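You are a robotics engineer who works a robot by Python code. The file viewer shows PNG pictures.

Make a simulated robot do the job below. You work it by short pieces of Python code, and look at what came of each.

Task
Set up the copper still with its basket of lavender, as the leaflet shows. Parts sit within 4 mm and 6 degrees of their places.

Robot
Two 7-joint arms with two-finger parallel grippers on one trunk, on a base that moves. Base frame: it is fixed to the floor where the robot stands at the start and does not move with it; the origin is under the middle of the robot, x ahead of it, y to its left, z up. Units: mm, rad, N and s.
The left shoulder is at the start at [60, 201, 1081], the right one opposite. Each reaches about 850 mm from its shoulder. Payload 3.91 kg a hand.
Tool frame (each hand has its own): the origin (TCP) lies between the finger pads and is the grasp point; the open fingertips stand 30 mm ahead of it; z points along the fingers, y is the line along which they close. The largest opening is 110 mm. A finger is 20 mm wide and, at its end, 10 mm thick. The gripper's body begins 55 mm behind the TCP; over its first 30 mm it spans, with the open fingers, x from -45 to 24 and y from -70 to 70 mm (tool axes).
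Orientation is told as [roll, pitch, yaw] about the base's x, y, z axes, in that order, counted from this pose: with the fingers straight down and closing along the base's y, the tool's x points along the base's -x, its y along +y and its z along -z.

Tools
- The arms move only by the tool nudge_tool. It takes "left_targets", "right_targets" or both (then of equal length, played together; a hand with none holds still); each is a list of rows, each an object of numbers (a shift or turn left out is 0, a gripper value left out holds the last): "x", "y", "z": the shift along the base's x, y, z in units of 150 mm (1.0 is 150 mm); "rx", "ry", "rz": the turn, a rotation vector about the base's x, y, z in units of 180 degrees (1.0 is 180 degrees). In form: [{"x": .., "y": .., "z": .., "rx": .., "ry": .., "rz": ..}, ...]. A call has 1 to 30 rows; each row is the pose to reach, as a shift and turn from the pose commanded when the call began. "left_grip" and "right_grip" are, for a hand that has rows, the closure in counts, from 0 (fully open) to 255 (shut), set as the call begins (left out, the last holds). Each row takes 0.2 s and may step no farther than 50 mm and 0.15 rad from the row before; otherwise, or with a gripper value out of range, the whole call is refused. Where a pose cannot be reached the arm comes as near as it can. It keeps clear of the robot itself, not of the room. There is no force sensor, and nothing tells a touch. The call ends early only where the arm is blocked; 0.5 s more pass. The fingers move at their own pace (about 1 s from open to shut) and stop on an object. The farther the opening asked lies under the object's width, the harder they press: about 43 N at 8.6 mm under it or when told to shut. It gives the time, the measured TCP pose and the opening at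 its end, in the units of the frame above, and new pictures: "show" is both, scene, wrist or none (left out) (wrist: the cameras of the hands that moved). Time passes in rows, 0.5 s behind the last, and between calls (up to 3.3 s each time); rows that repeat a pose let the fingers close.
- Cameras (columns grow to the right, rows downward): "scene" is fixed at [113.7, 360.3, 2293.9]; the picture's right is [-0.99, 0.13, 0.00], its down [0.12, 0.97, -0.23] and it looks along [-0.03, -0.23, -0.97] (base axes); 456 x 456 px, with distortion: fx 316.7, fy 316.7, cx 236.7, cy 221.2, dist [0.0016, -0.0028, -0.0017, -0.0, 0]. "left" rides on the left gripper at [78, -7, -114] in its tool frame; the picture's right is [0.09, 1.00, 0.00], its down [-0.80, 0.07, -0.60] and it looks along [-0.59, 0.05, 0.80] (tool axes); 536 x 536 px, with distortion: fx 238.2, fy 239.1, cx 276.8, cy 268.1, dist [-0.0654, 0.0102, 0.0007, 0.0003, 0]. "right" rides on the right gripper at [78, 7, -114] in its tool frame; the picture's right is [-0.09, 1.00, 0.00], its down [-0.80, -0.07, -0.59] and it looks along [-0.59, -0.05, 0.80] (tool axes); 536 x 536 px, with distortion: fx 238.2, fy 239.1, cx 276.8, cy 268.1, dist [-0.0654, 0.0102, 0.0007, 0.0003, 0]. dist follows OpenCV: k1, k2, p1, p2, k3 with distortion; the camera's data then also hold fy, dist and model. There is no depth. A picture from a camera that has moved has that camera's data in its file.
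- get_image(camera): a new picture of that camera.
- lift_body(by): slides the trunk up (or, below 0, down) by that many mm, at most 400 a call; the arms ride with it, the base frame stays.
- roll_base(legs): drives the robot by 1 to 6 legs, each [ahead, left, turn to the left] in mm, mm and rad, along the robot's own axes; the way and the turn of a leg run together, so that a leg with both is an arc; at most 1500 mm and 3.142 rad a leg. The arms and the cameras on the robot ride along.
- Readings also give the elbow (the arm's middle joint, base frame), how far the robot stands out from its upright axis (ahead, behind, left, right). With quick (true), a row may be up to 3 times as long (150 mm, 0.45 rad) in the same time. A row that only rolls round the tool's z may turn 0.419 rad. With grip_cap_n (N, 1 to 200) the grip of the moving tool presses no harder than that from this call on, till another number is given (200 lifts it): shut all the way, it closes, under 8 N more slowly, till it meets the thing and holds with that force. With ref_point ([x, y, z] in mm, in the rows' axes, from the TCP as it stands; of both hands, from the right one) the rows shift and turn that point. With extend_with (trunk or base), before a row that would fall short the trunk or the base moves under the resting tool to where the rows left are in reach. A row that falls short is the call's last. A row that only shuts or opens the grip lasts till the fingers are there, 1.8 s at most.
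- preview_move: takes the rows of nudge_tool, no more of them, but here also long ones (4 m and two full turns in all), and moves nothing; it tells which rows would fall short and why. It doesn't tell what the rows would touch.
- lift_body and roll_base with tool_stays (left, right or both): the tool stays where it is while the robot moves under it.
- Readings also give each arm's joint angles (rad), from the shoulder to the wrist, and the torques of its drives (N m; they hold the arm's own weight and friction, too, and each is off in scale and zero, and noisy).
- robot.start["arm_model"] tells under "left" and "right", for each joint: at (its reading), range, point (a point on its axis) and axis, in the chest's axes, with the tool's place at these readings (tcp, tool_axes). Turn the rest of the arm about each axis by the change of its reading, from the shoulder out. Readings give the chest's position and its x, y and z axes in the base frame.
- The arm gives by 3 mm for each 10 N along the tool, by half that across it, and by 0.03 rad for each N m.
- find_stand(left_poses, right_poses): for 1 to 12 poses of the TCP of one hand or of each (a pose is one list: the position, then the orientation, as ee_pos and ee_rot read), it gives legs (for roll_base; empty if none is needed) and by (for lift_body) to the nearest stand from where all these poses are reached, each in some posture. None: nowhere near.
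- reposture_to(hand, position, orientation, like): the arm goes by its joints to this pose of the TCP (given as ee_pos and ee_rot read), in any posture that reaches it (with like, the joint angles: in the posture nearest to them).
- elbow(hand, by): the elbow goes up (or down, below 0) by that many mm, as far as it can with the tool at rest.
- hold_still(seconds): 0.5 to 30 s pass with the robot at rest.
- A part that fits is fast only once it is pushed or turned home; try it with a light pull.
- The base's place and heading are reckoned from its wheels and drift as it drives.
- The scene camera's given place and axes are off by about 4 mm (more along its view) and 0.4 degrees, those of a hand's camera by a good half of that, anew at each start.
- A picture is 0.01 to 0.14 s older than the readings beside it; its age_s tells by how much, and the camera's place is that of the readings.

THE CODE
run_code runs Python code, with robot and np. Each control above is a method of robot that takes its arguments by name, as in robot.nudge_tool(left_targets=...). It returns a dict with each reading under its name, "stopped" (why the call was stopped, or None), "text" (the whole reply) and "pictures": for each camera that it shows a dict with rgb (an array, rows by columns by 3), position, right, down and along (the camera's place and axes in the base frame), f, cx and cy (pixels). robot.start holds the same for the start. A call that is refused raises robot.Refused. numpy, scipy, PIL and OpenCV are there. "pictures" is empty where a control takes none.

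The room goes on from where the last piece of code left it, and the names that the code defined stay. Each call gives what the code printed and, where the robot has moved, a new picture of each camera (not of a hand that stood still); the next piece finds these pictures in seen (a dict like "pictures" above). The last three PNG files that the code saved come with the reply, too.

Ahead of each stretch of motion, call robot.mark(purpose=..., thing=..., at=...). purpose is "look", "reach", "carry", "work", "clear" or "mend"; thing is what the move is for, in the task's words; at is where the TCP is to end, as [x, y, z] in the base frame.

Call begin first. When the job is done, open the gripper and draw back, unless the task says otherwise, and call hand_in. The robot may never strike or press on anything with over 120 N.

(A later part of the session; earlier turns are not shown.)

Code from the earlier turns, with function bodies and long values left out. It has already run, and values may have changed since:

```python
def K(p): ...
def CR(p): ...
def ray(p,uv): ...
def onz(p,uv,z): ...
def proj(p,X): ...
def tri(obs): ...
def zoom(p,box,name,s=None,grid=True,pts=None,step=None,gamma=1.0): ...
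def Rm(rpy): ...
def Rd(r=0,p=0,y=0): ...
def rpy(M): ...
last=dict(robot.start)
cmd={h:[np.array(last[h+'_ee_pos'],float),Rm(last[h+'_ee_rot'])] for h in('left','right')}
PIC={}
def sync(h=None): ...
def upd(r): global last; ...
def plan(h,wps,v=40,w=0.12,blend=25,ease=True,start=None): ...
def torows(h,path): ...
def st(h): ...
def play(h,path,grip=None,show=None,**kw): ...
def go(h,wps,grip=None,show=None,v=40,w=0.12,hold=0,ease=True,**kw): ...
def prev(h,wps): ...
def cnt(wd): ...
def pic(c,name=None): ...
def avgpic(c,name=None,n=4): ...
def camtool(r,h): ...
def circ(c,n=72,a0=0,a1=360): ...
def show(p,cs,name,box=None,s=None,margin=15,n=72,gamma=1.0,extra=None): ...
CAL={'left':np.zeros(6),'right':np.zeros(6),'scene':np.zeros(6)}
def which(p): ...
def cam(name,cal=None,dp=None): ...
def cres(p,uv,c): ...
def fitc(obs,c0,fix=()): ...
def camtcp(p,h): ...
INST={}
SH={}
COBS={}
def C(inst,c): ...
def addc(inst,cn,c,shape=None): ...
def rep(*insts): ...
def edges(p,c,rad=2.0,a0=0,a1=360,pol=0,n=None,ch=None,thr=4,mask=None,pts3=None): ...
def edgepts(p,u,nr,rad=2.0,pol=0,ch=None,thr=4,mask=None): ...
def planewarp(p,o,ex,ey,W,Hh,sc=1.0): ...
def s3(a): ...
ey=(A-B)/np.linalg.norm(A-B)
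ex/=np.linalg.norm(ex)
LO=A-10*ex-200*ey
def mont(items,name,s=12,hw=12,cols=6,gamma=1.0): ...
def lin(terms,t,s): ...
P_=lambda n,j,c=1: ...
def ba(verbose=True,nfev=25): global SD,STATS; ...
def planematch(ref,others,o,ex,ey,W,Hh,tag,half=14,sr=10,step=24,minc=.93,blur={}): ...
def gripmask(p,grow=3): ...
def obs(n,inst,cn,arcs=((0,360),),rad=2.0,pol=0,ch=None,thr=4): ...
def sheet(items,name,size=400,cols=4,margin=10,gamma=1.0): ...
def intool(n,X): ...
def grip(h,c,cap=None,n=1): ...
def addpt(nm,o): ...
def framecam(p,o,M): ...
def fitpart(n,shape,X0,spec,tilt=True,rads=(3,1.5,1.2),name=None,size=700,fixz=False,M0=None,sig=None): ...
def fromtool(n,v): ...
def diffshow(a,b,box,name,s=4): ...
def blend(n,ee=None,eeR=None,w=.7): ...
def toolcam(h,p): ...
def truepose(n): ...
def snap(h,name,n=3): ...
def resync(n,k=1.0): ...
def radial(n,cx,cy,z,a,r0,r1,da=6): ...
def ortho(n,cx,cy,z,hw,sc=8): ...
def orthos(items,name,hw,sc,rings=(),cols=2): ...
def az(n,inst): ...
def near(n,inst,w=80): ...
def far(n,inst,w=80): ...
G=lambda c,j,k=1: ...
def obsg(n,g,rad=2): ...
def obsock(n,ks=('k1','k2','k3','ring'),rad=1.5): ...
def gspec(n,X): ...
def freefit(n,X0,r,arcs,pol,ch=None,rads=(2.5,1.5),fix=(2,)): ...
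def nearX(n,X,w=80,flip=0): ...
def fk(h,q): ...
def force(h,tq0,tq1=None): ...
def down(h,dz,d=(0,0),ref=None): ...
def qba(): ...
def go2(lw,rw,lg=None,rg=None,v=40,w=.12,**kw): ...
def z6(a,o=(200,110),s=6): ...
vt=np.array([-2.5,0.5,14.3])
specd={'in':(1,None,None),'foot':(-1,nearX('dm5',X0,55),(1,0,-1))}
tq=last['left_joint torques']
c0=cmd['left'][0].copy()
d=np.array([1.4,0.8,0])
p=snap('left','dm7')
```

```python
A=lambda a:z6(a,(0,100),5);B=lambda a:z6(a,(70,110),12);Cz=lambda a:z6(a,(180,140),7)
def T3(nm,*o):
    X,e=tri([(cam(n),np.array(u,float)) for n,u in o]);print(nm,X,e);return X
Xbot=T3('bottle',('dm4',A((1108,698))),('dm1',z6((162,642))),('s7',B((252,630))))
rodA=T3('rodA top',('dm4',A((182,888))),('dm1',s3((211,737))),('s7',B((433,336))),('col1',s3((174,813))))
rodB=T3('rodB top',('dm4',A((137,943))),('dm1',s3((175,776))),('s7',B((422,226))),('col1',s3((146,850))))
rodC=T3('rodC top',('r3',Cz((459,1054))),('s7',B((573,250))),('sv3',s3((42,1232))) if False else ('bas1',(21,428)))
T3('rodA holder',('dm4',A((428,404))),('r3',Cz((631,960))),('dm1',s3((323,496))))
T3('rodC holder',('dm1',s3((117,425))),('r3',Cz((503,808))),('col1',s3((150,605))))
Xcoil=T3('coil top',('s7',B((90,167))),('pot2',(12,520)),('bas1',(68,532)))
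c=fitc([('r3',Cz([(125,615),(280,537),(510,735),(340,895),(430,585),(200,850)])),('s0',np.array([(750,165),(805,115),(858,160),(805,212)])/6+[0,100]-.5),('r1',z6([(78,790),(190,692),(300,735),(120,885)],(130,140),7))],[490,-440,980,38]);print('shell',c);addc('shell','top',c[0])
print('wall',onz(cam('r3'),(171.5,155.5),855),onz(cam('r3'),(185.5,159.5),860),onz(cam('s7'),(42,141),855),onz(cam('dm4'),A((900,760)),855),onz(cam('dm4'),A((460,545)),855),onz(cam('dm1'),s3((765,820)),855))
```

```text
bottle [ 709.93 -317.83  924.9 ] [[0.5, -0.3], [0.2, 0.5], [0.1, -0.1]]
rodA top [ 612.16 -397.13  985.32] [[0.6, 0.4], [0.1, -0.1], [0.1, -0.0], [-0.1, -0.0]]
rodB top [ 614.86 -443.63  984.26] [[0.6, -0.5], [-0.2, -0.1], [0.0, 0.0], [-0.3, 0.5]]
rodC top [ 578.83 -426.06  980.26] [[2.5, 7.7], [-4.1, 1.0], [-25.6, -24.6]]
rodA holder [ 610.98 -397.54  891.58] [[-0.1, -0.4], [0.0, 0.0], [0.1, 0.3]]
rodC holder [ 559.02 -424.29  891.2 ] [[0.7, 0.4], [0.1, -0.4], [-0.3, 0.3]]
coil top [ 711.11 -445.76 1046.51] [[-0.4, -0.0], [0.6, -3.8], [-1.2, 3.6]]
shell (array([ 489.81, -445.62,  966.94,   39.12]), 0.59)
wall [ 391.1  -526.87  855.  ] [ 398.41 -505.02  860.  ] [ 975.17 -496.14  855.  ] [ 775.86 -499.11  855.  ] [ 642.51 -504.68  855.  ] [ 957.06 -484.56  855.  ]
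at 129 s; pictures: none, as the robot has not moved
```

```python
DOME=np.array([464.0,354.3,1168.0])
c0=cmd['left'][0].copy();tz=cmd['left'][1][:,2]
robot.mark(purpose='clear',thing='copper dome',at=[350,430,1290])
r=grip('left',cnt(50))
resync('r3',.6)
Rb=Rd(0,0,-15)
robot.mark(purpose='reach',thing='amber bottle',at=[Xbot[0],Xbot[1],912])
r=go2([(c0-50*tz,None,20),([350,430,1290],None,30)],[([640,-320,1090],Rb),([Xbot[0],Xbot[1],985],None,25)],rg=cnt(56))
p=snap('right','bt1');zoom(p,(0,0,536,320),'a.png',s=3);snap('left','lp1');zoom(PIC['lp1'],(0,0,536,320),'b.png',s=3)
```

```text
left pos [ 455.4  353.  1175.8] rpy° [  0.   -28.25  -7.96] w 50.4 err [ 1.14 -0.97 -0.11] | q [0.08, -0.16, -0.22, 1.95, -0.18, 0.8, -0.44] elbow [65.0, 313.3, 1451.8] chest [60.1, 0.1, 1134.8] stopped None t 129.9
resync [0.38 0.65 0.78] [ 0.49  2.29 -0.1 ]
left pos [ 351.5  428.7 1290.9] rpy° [  0.   -28.25  -7.96] w 50.4 err [ 1.5 -1.3  0.9] | q [0.09, -0.43, -0.32, 1.68, -0.16, 1.31, -0.65] elbow [-18.6, 294.2, 1429.5] chest [62.4, 0.7, 1136.5] stopped None t 133.5
right pos [ 710.7 -317.7  984.8] rpy° [ -0.17   0.23 -14.84] w 55.9 err [ 0.77  0.13 -0.2 ] | q [0.13, 1.05, -0.07, 0.77, -0.3, 1.28, 0.18] elbow [410.1, -291.3, 1280.7] chest [62.4, 0.7, 1136.5] stopped None t 133.5
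bt1 true-cmd [0.35 0.52 0.04] rot [-1.92  4.22  3.36] tq [-6.13, -18.07, 1.46, -6.29, 0.07, 0.2, -0.02]
lp1 true-cmd [ 1.02 -1.05  0.47] rot [-0.22 -4.01  0.23] tq [0.28, 0.33, 3.14, -6.41, 0.31, -0.45, -0.11]
at 134 s; pictures: scene, right, left, a.png, b.png
```

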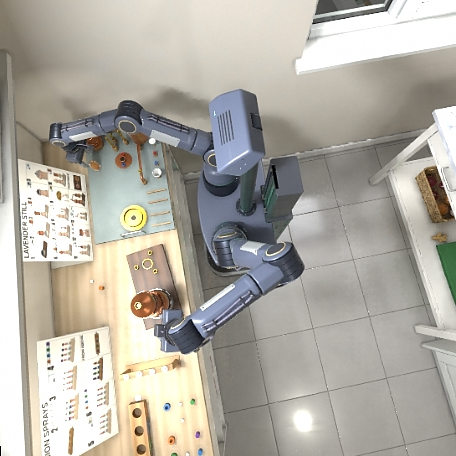

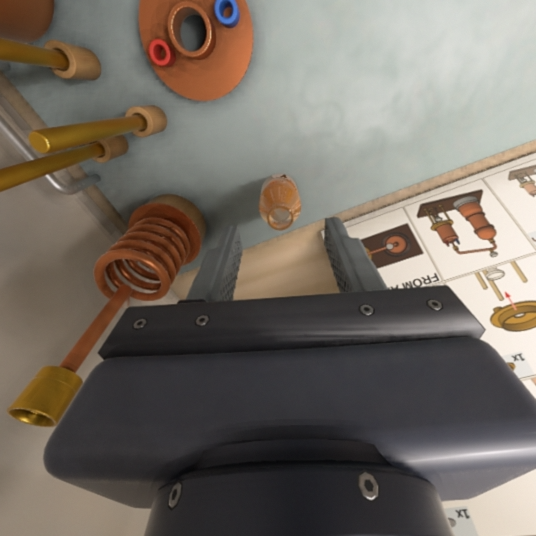

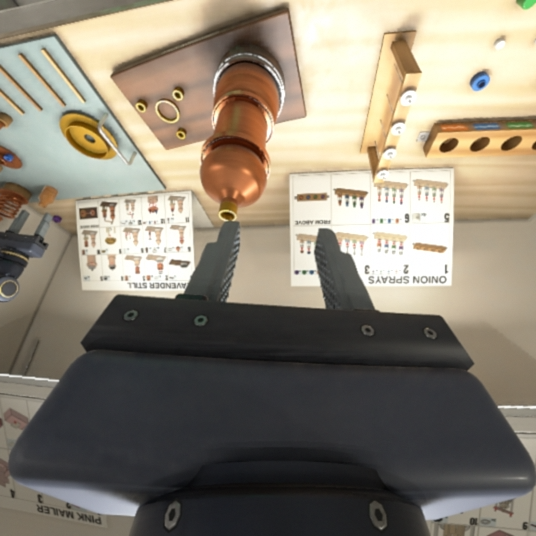

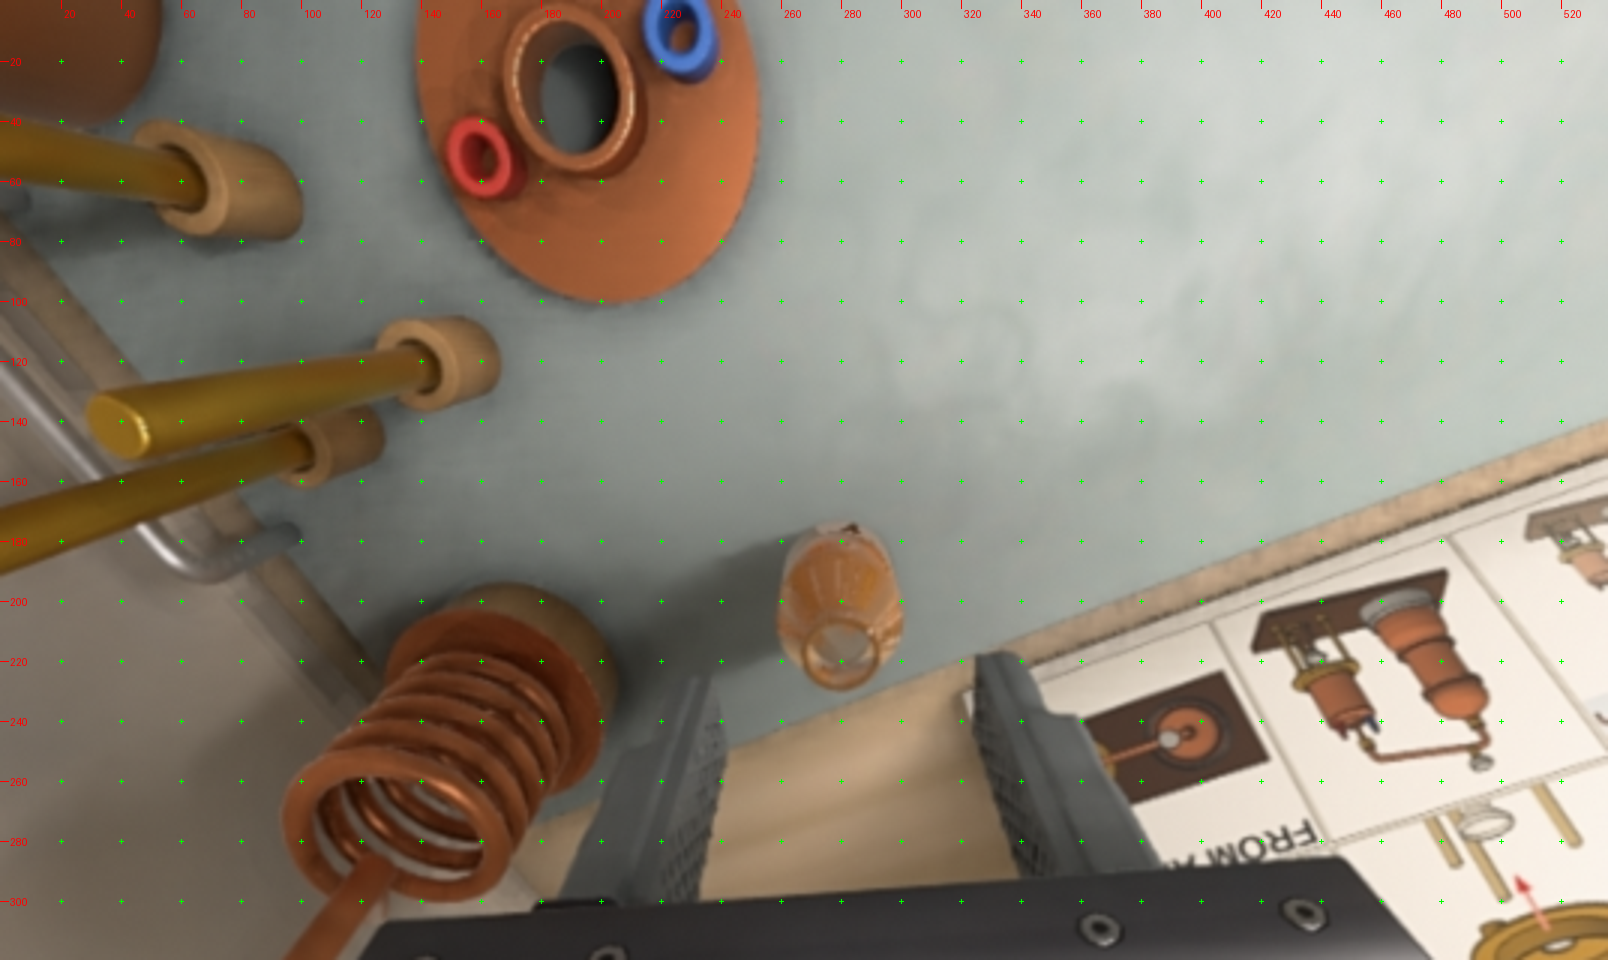

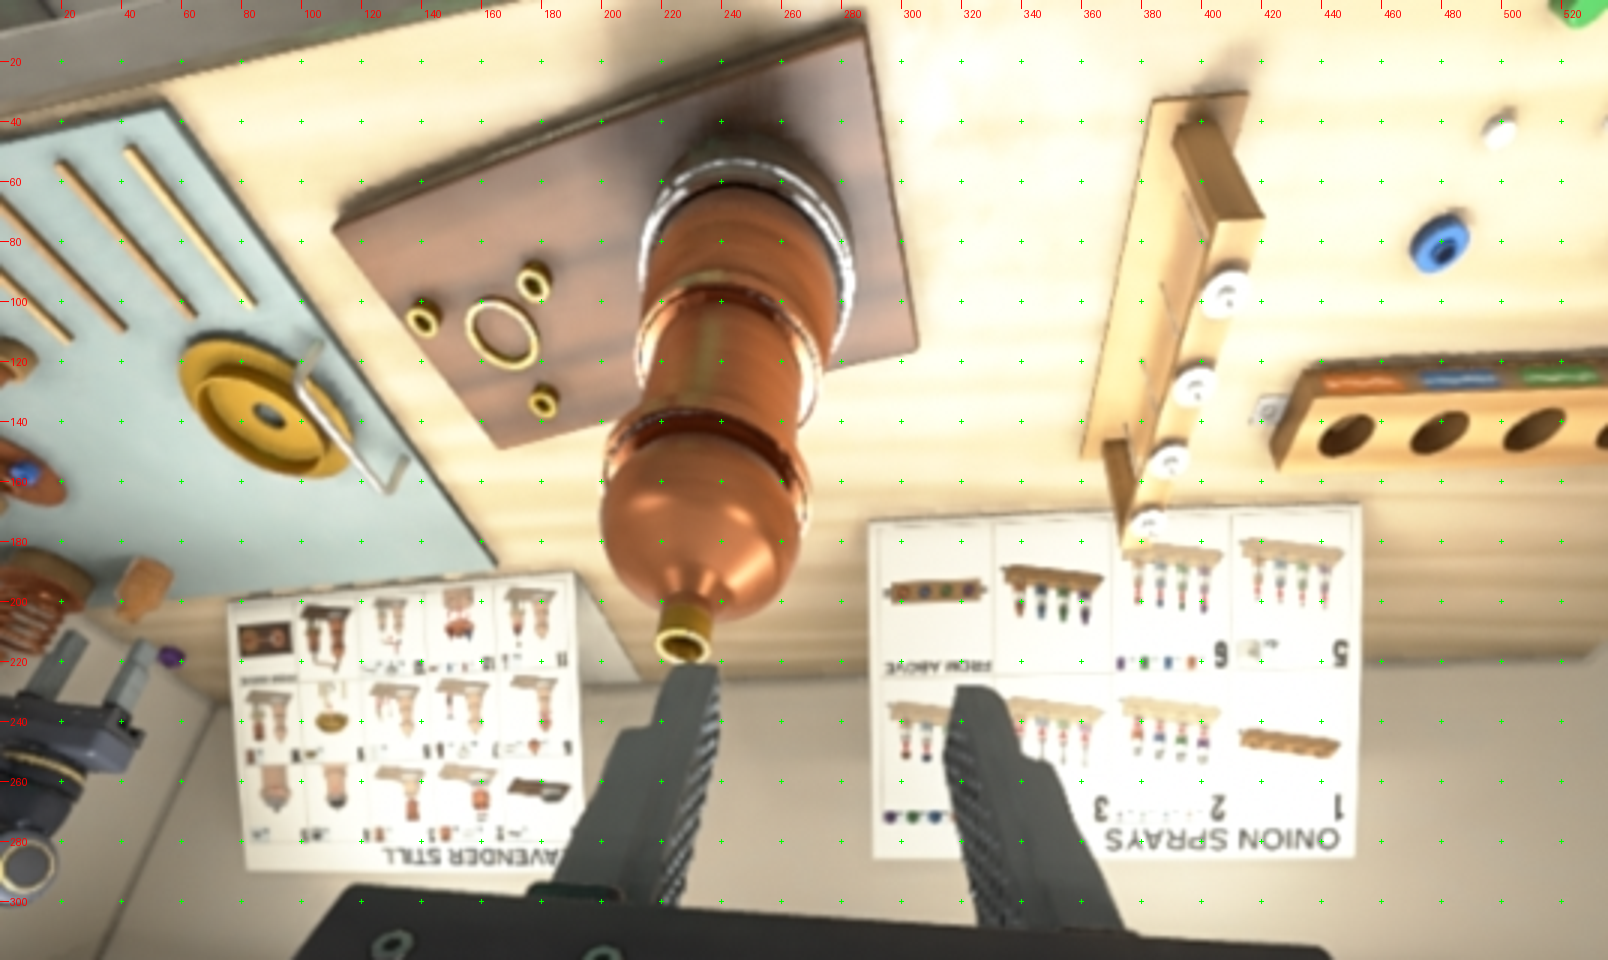

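```python
planematch('leaf2',['bt1'],LO,ex,ey,430,300,'lf',minc=.95)
c=fitc([('dm1',s3([(151,150),(235,67),(488,305),(405,396),(230,305),(390,125)])),('r3',Cz([(697,780),(850,650),(1008,775),(845,917)])),('bt1',s3([(416,60),(610,303),(760,110)]))],[578,-330,868,39]);print(c);addc('lid','out',c[0])
X=T3('hub',('dm1',s3((307,291))),('bt1',s3((570,86))),('r3',Cz((856,822))));addc('lid','hub',np.r_[X,15.5]);SH[('lid','hin')]=SH[('lid','hub')]-[0,2.8]
Xb_=T3('blue',('dm1',s3((357,213))),('bt1',s3((678,32))),('r3',Cz((959,804))));Xr_=T3('red',('dm1',s3((281,346))),('bt1',s3((479,158))),('r3',Cz((756,831))))
INST['pB']=['port',Xb_];INST['pR']=['port',Xr_];SH[('port','out')]=np.array([0,7.]);SH[('port','in')]=np.array([0,4.])
Xbot=T3('bottle',('dm4',A((1108,698))),('dm1',z6((162,642))),('bt1',s3((841,654))));addc('bottle','top',np.r_[Xbot,10.3])
cop=(1,-.5,-.5)
for rad in(2.5,1.5):
    for n in('dm1','dm2','dm4','bt1','r3','col1','col2','r1'):
        obs(n,'lid','out',far(n,'lid',100),ch=cop,pol=-1,rad=rad)
        obs(n,'lid','hin',pol=1,rad=rad)
    for n in('dm1','dm2','dm4','bt1','col2','r3'):
        obs(n,'pB','in',pol=1,ch=(0,.3,.7),rad=rad)
        if n!='col2': obs(n,'pR','in',pol=1,ch=(1,0,0),rad=rad)
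    obs('bt1','bottle','top',far('bt1','bottle',80),pol=0,rad=rad)
    obsock('lp1',rad=rad)
    qba()
for k in [k for k in COBS if k[1]=='bottle']: COBS.pop(k)
Xbot=T3('bottle',('dm4',A((1108,698))),('dm1',z6((162,642))),('bt1',s3((841,654))));INST['bottle'][1]=Xbot
rep('lid','pB','pR','bottle');print(CAL['right'],truepose('bt1')[0]-cmd['right'][0])
sheet([('bt1',['lid','pB','pR']),('dm1',['lid','pB','pR']),('r3',['lid','pB','pR'])],'a.png',size=560)
show('bt1',[np.r_[Xbot,10.3],np.r_[Xbot[:2],860,17.5],np.r_[Xbot[:2],903,17.5]],'b.png',n=30)
show('dm1',[np.r_[Xbot,10.3],np.r_[Xbot[:2],860,17.5],np.r_[Xbot[:2],903,17.5]],'c.png',n=30)
```

```text
{}
(array([ 578.19, -335.79,  867.41,   41.69]), 0.84)
hub [ 577.49 -335.56  883.81] [[0.8, -0.1], [-0.6, -1.1], [-0.1, 0.2]]
blue [ 576.76 -308.67  879.74] [[1.1, 0.6], [0.1, -1.9], [-0.4, 0.0]]
red [ 580.03 -362.18  880.68] [[0.6, 0.3], [0.4, -1.5], [-0.4, 0.2]]
bottle [ 711.25 -319.3   923.75] [[0.6, -0.2], [0.2, 0.7], [-0.7, -0.9]]
bottle [ 710.7  -318.78  924.18] [[0.2, -0.2], [0.0, 0.3], [-0.2, -0.3]]
lid xy [ 578.14 -335.34] sd [0.41 0.44] {'out': (869.3, 40.9), 'hub': (885.7, 15.5), 'hin': (885.2, 11.3)}
pB xy [ 576.58 -308.21] sd [0.4  0.43] {'out': (881.2, 7.0), 'in': (881.2, 4.6)}
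pR xy [ 579.79 -362.22] sd [0.42 0.48] {'out': (881.1, 7.0), 'in': (881.1, 4.6)}
bottle xy [ 710.7  -318.78] sd [11.75  3.88] {'top': (924.2, 10.3)}
[-3.9   0.53  0.84  0.    0.    0.  ] [-0.48  0.7  -0.27]
at 134 s; pictures: a.png, b.png, c.png
```

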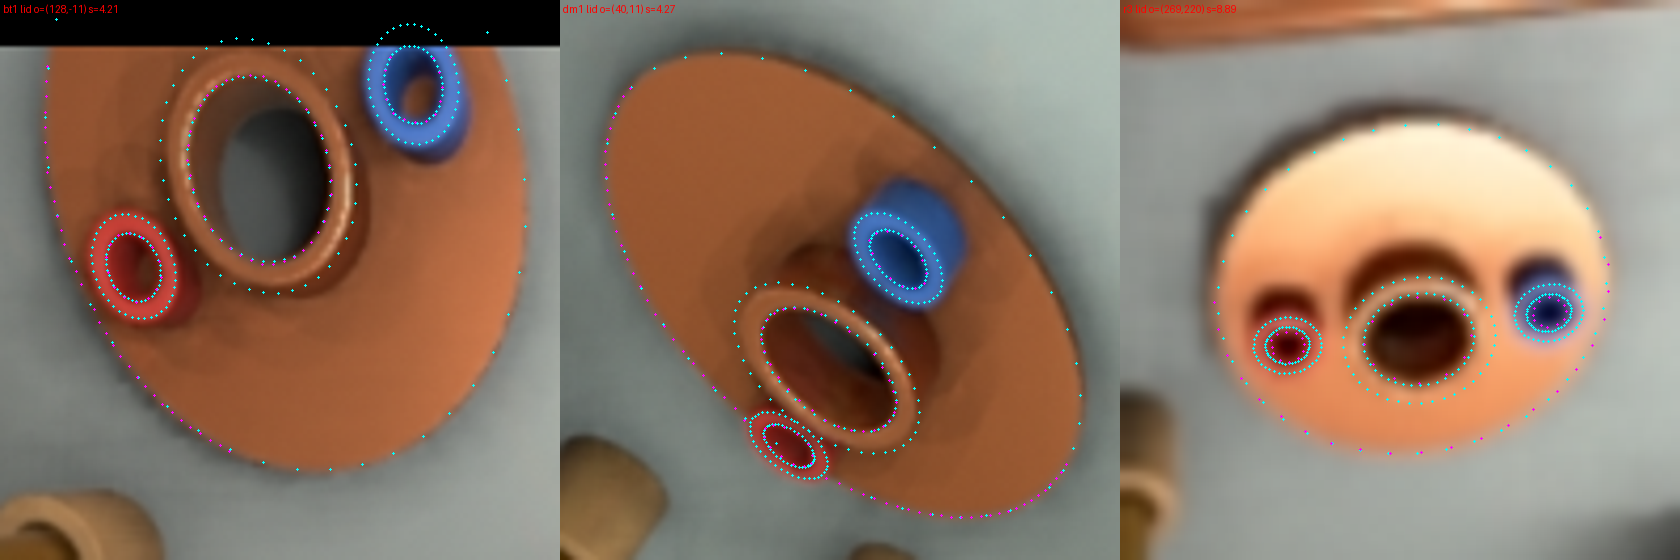

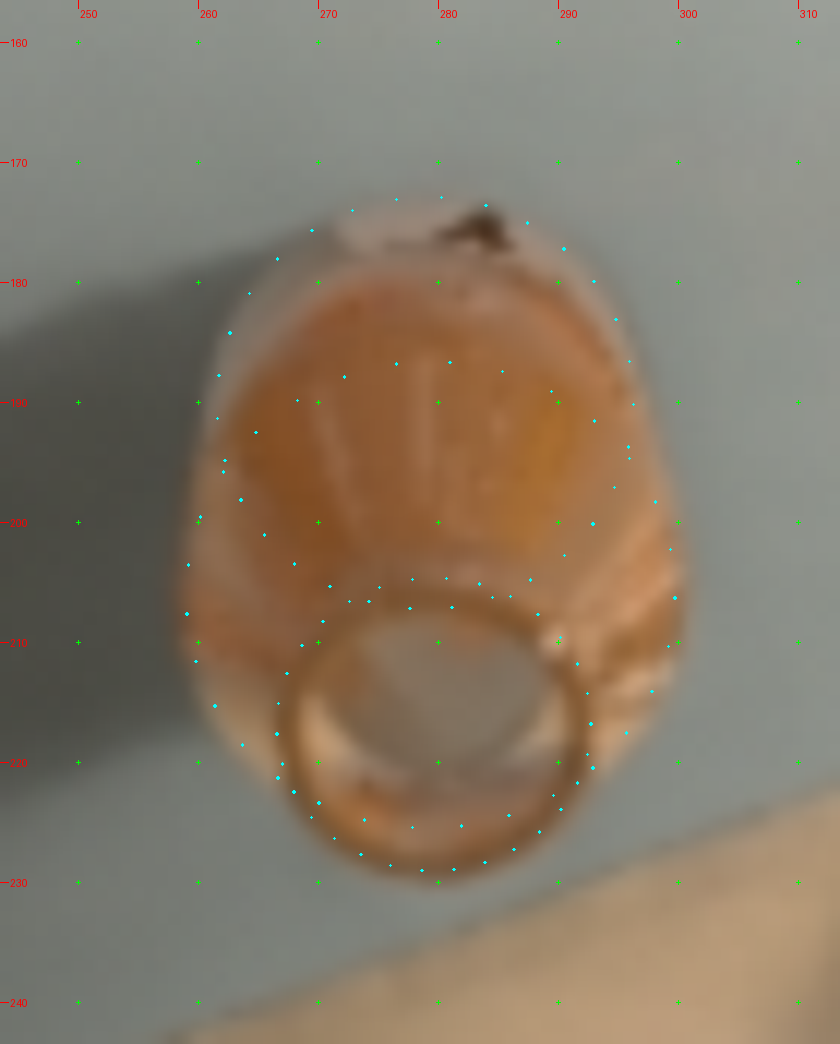

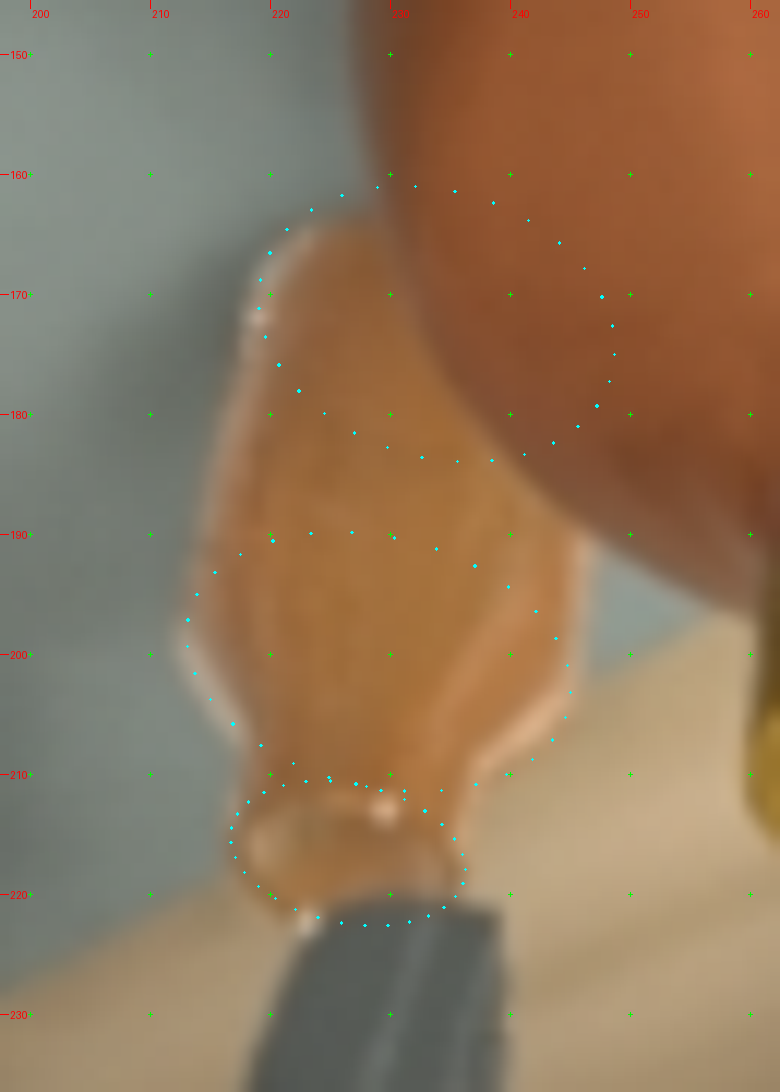

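```python
resync('bt1')
SH[('bottle','top')]=np.array([0,10.8]);SH[('bottle','base')]=np.array([-63.5,17.8]);SH[('bottle','sh')]=np.array([-22,18.]);Xbot=np.array([711.0,-318.7,924.0])
r=go('right',[([Xbot[0],Xbot[1],935],None,25),([Xbot[0],Xbot[1],911],None,15)])
p=snap('right','bt2');print(intool('bt2',Xbot))
r=grip('right',255,cap=10,n=3)
p=snap('right','bt3')
c0=cmd['right'][0].copy()
robot.mark(purpose='carry',thing='amber bottle into its ring',at=[497.5,178.6,919])
r=go('right',[(c0+[0,0,10],None,10)],hold=1)
p=snap('right','bt4')
diffshow('bt3','bt4',(220,170,340,300),'a.png',6)
show('bt4',[np.r_[fromtool('bt4',[0,0,-13]),10.8],np.r_[fromtool('bt4',[0,0,50.5]),17.8]],'b.png',n=30)
```

```text
resync [-0.48  0.7  -0.27] [-1.44  4.84  2.53]
right pos [ 710.5 -319.7  910.8] rpy° [ -0.17   0.23 -14.84] w 55.9 err [-0.5 -1.  -0.2] | q [0.17, 1.16, -0.07, 0.78, -0.3, 1.15, 0.18] elbow [425.5, -298.5, 1245.5] chest [62.5, 0.7, 1136.5] stopped None t 134.9
bt2 true-cmd [-1.12 -1.08 -0.34] rot [-1.29  4.62  2.8 ] tq [-6.34, -18.2, 1.33, -5.69, 0.04, 0.08, 0.01]
[ -0.75   1.3  -13.34]
right pos [ 711.2 -320.6  911. ] rpy° [ -0.23   0.11 -14.84] w 35.1 err [ 0.2 -1.9  0. ] | q [0.17, 1.16, -0.08, 0.77, -0.3, 1.16, 0.18] elbow [425.5, -298.5, 1245.5] chest [62.3, 0.9, 1136.5] stopped None t 137.3
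bt3 true-cmd [-0.08 -1.41  0.14] rot [-3.33  3.39  3.08] tq [-5.62, -17.3, 0.92, -5.08, -0.1, 0.19, 0.02]
right pos [ 710.4 -320.4  921.9] rpy° [ -0.23   0.23 -14.9 ] w 35.1 err [-0.6 -1.7  0.9] | q [0.17, 1.14, -0.08, 0.78, -0.3, 1.17, 0.18] elbow [422.0, -295.3, 1249.2] chest [62.5, 0.6, 1136.5] stopped None t 138.2
bt4 true-cmd [-0.74 -1.63  0.78] rot [-3.13  4.59  2.24] tq [-6.97, -18.34, 1.42, -6.03, 0.06, 0.21, 0.02]
at 138 s; pictures: scene, right, a.png, b.png
```

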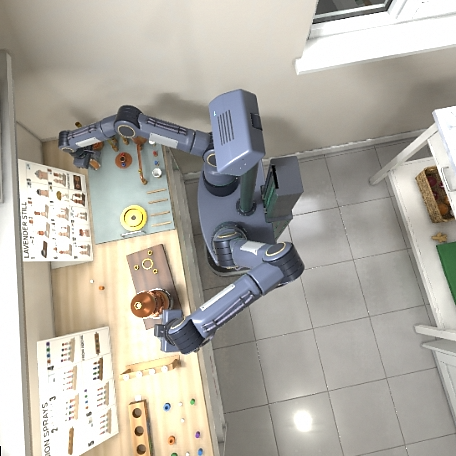

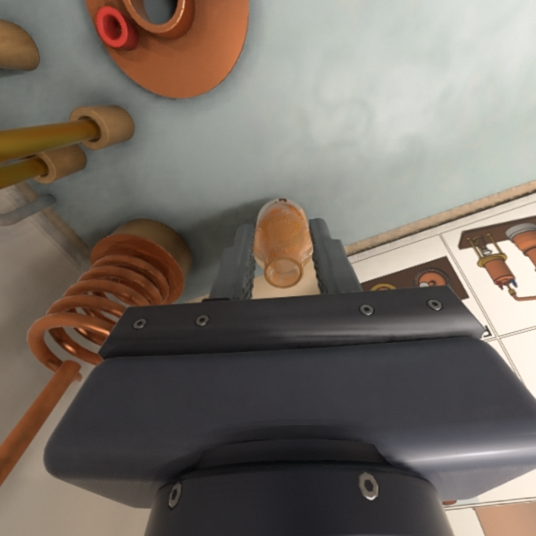

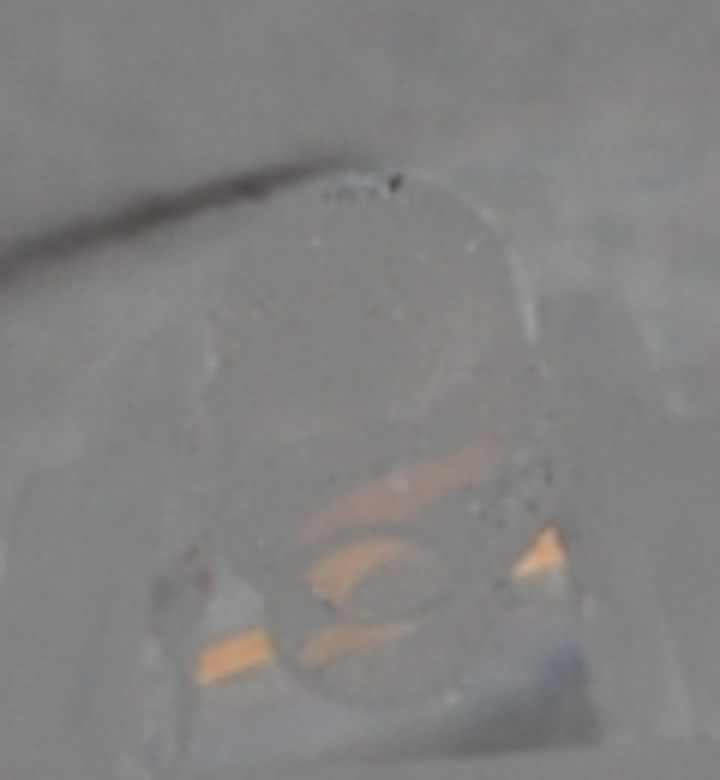

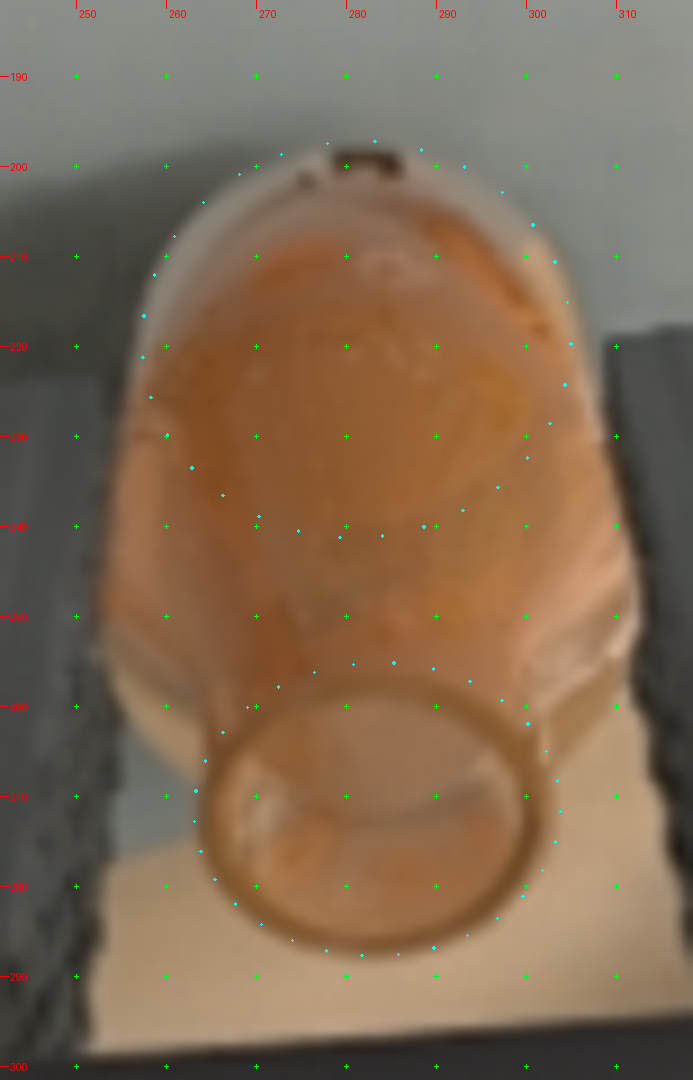

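```python
resync('bt4',.6);vt=np.array([-0.6,0,50.5]);Rt=Rd(0,0,40)
RG=INST['ring'][1];T=np.r_[RG[:2],886]-Rt@vt;print(T)
c0=cmd['right'][0].copy()
r=go('right',[(c0+[0,5,50],None,25),([570,20,1005],Rd(0,0,25)),([T[0],T[1],985],Rt),(T,None,15)],v=35)
p=snap('right','bt5')
for rad in(2.5,1.5):
    obsock('bt5',('k1','k2','k3'),rad=rad);obs('bt5','ring','out',near('bt5','ring',80),pol=-1,rad=rad,ch=(.5,.5,0));obs('bt5','ring','in',near('bt5','ring',70),pol=1,rad=rad);qba()
rep('ring','k1','k2','k3');print(fromtool('bt5',vt),truepose('bt5')[0]-cmd['right'][0])
zoom(p,(0,0,536,320),'a.png',s=3)
show('bt5',[C('ring','out'),np.r_[fromtool('bt5',vt),17.8]],'b.png',n=30)
```

```text
resync [-0.45 -0.98  0.47] [-3.13  4.59  2.24]
[497.42 178.   936.5 ]
right pos [497.1 178.1 936.2] rpy° [ 0.11 -0.06 40.11] w 35.1 err [-0.32  0.1  -0.3 ] | q [-0.68, 1.23, 0.14, 1.22, -0.47, 1.0, 0.36] elbow [369.7, -53.7, 1310.2] chest [61.1, 1.4, 1135.6] stopped None t 143.2
bt5 true-cmd [-0.79 -0.6  -0.49] rot [2.15 1.29 1.66] tq [-4.8, -17.22, 2.41, -4.74, 0.05, 0.07, 0.07]
bad {('bt5', 'k3', 'out'): 0.75, ('bt5', 'k3', 'in'): 0.63}
few edges bt5 k3 in
ring xy [497.87 178.41] sd [0.4  0.38] {'out': (877.4, 23.2), 'in': (877.2, 19.5)}
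k1 xy [482.01 131.24] sd [0.39 0.38] {'out': (882.9, 9.1), 'in': (883.0, 5.7)}
k2 xy [465.16 216.08] sd [0.39 0.37] {'out': (882.9, 9.1), 'in': (883.0, 5.7)}
k3 xy [546.87 188.17] sd [0.43 0.39] {'out': (882.9, 9.1), 'in': (883.0, 5.7)}
[497.31 177.75 885.88] [-0.53 -0.75 -0.12]
at 143 s; pictures: scene, right, a.png, b.png
```

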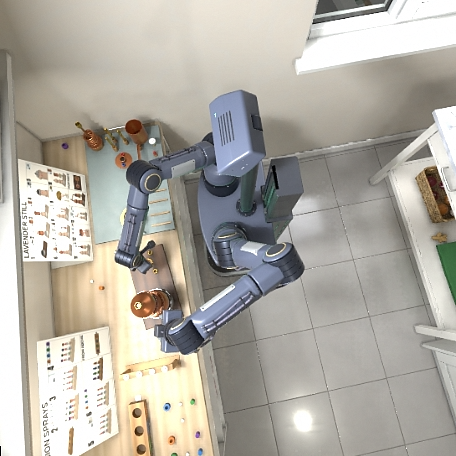

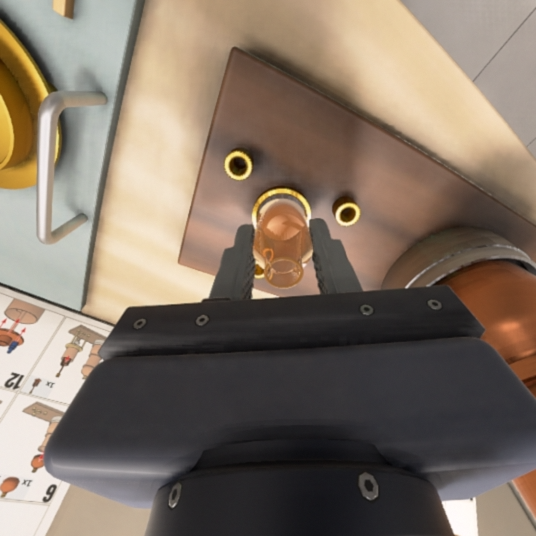

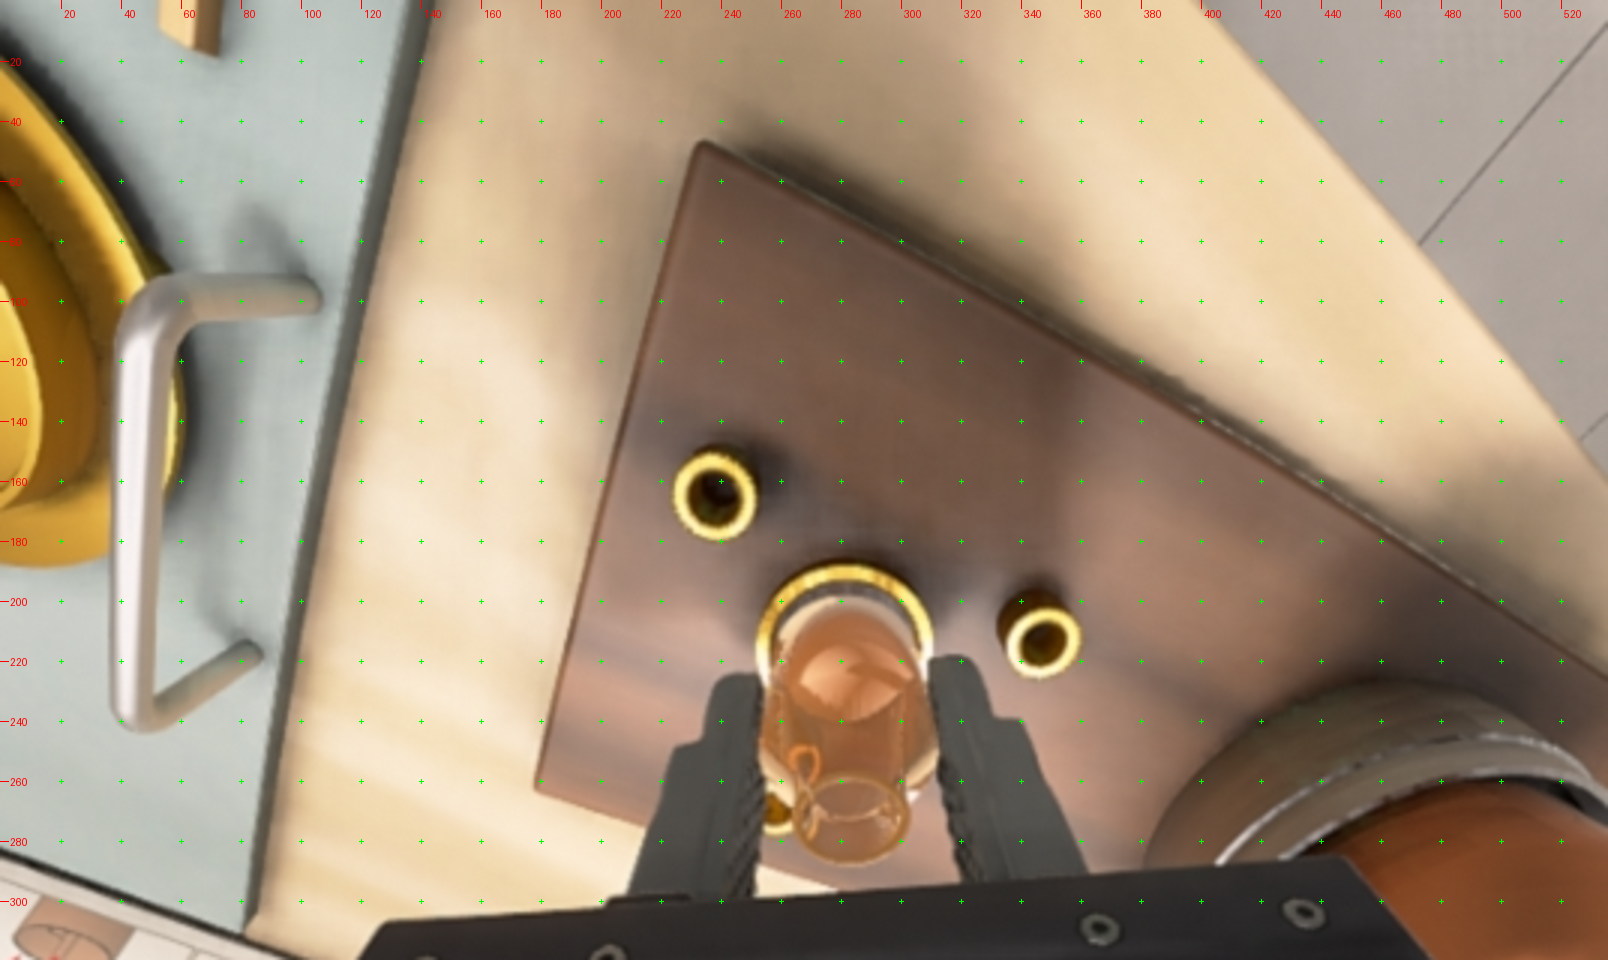

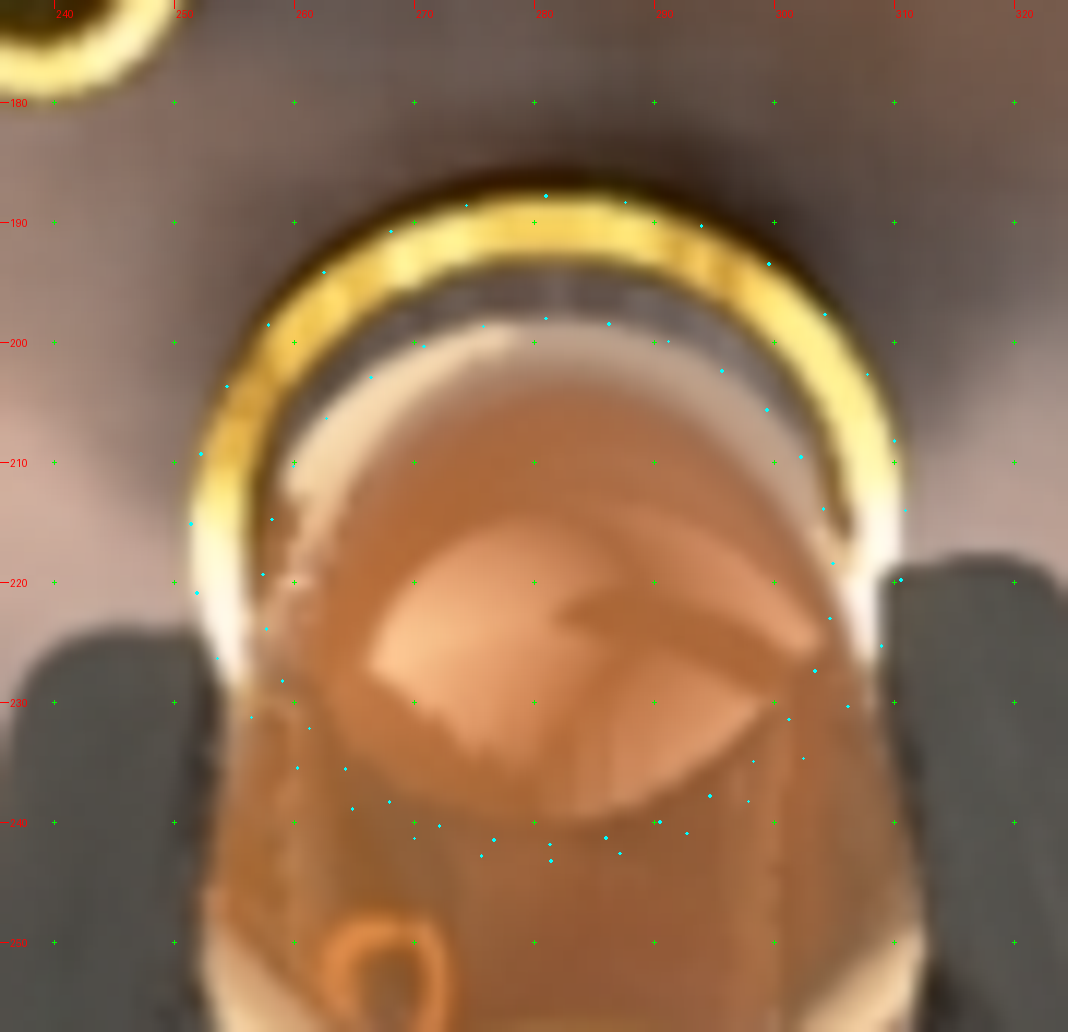

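```python
COBS.pop(('bt5','k3','out'),None)
resync('bt5');tq=last['right_joint torques'];c0=cmd['right'][0].copy();d=np.array([0.5,0.6,0])
r=go('right',[(c0+d+[0,0,-4],None,7),(c0+d+[0,0,-21],None,7)])
force('right',tq)
p=snap('right','bt6')
for rad in(2.5,1.5):
    obsock('bt6',('k1','k2'),rad=rad);obs('bt6','ring','out',near('bt6','ring',70),pol=-1,rad=rad,ch=(.5,.5,0));qba()
print(fromtool('bt6',vt))
show('bt6',[C('ring','out'),np.r_[fromtool('bt6',vt),17.8]],'b.png',n=30,margin=40)
zoom(PIC['bas1'],(0,0,110,130),'a.png',s=8)
zoom(PIC['g2a'],(0,230,170,345),'c.png',s=8)
```

```text
resync [-0.53 -0.75 -0.12] [2.25 0.98 1.46]
right pos [496.9 178.9 919.3] rpy° [-0.11 -0.17 39.99] w 35.1 err [-0.5   1.05  3.92] | q [-0.66, 1.26, 0.16, 1.22, -0.51, 0.97, 0.38] elbow [375.0, -50.7, 1298.1] chest [60.6, 1.2, 1135.4] stopped None t 144.7
force on tool ~ [-1.8 -1.1  6.7] moment [ 0.02 -0.37 -0.1 ]
bt6 true-cmd [-0.91  0.56  3.92] rot [ 0.07 -3.7   0.47] tq [-3.38, -13.74, 2.18, -3.87, 0.08, -0.09, -0.03]
[497.73 178.74 868.85]
at 145 s; pictures: scene, right, b.png, a.png, c.png
```

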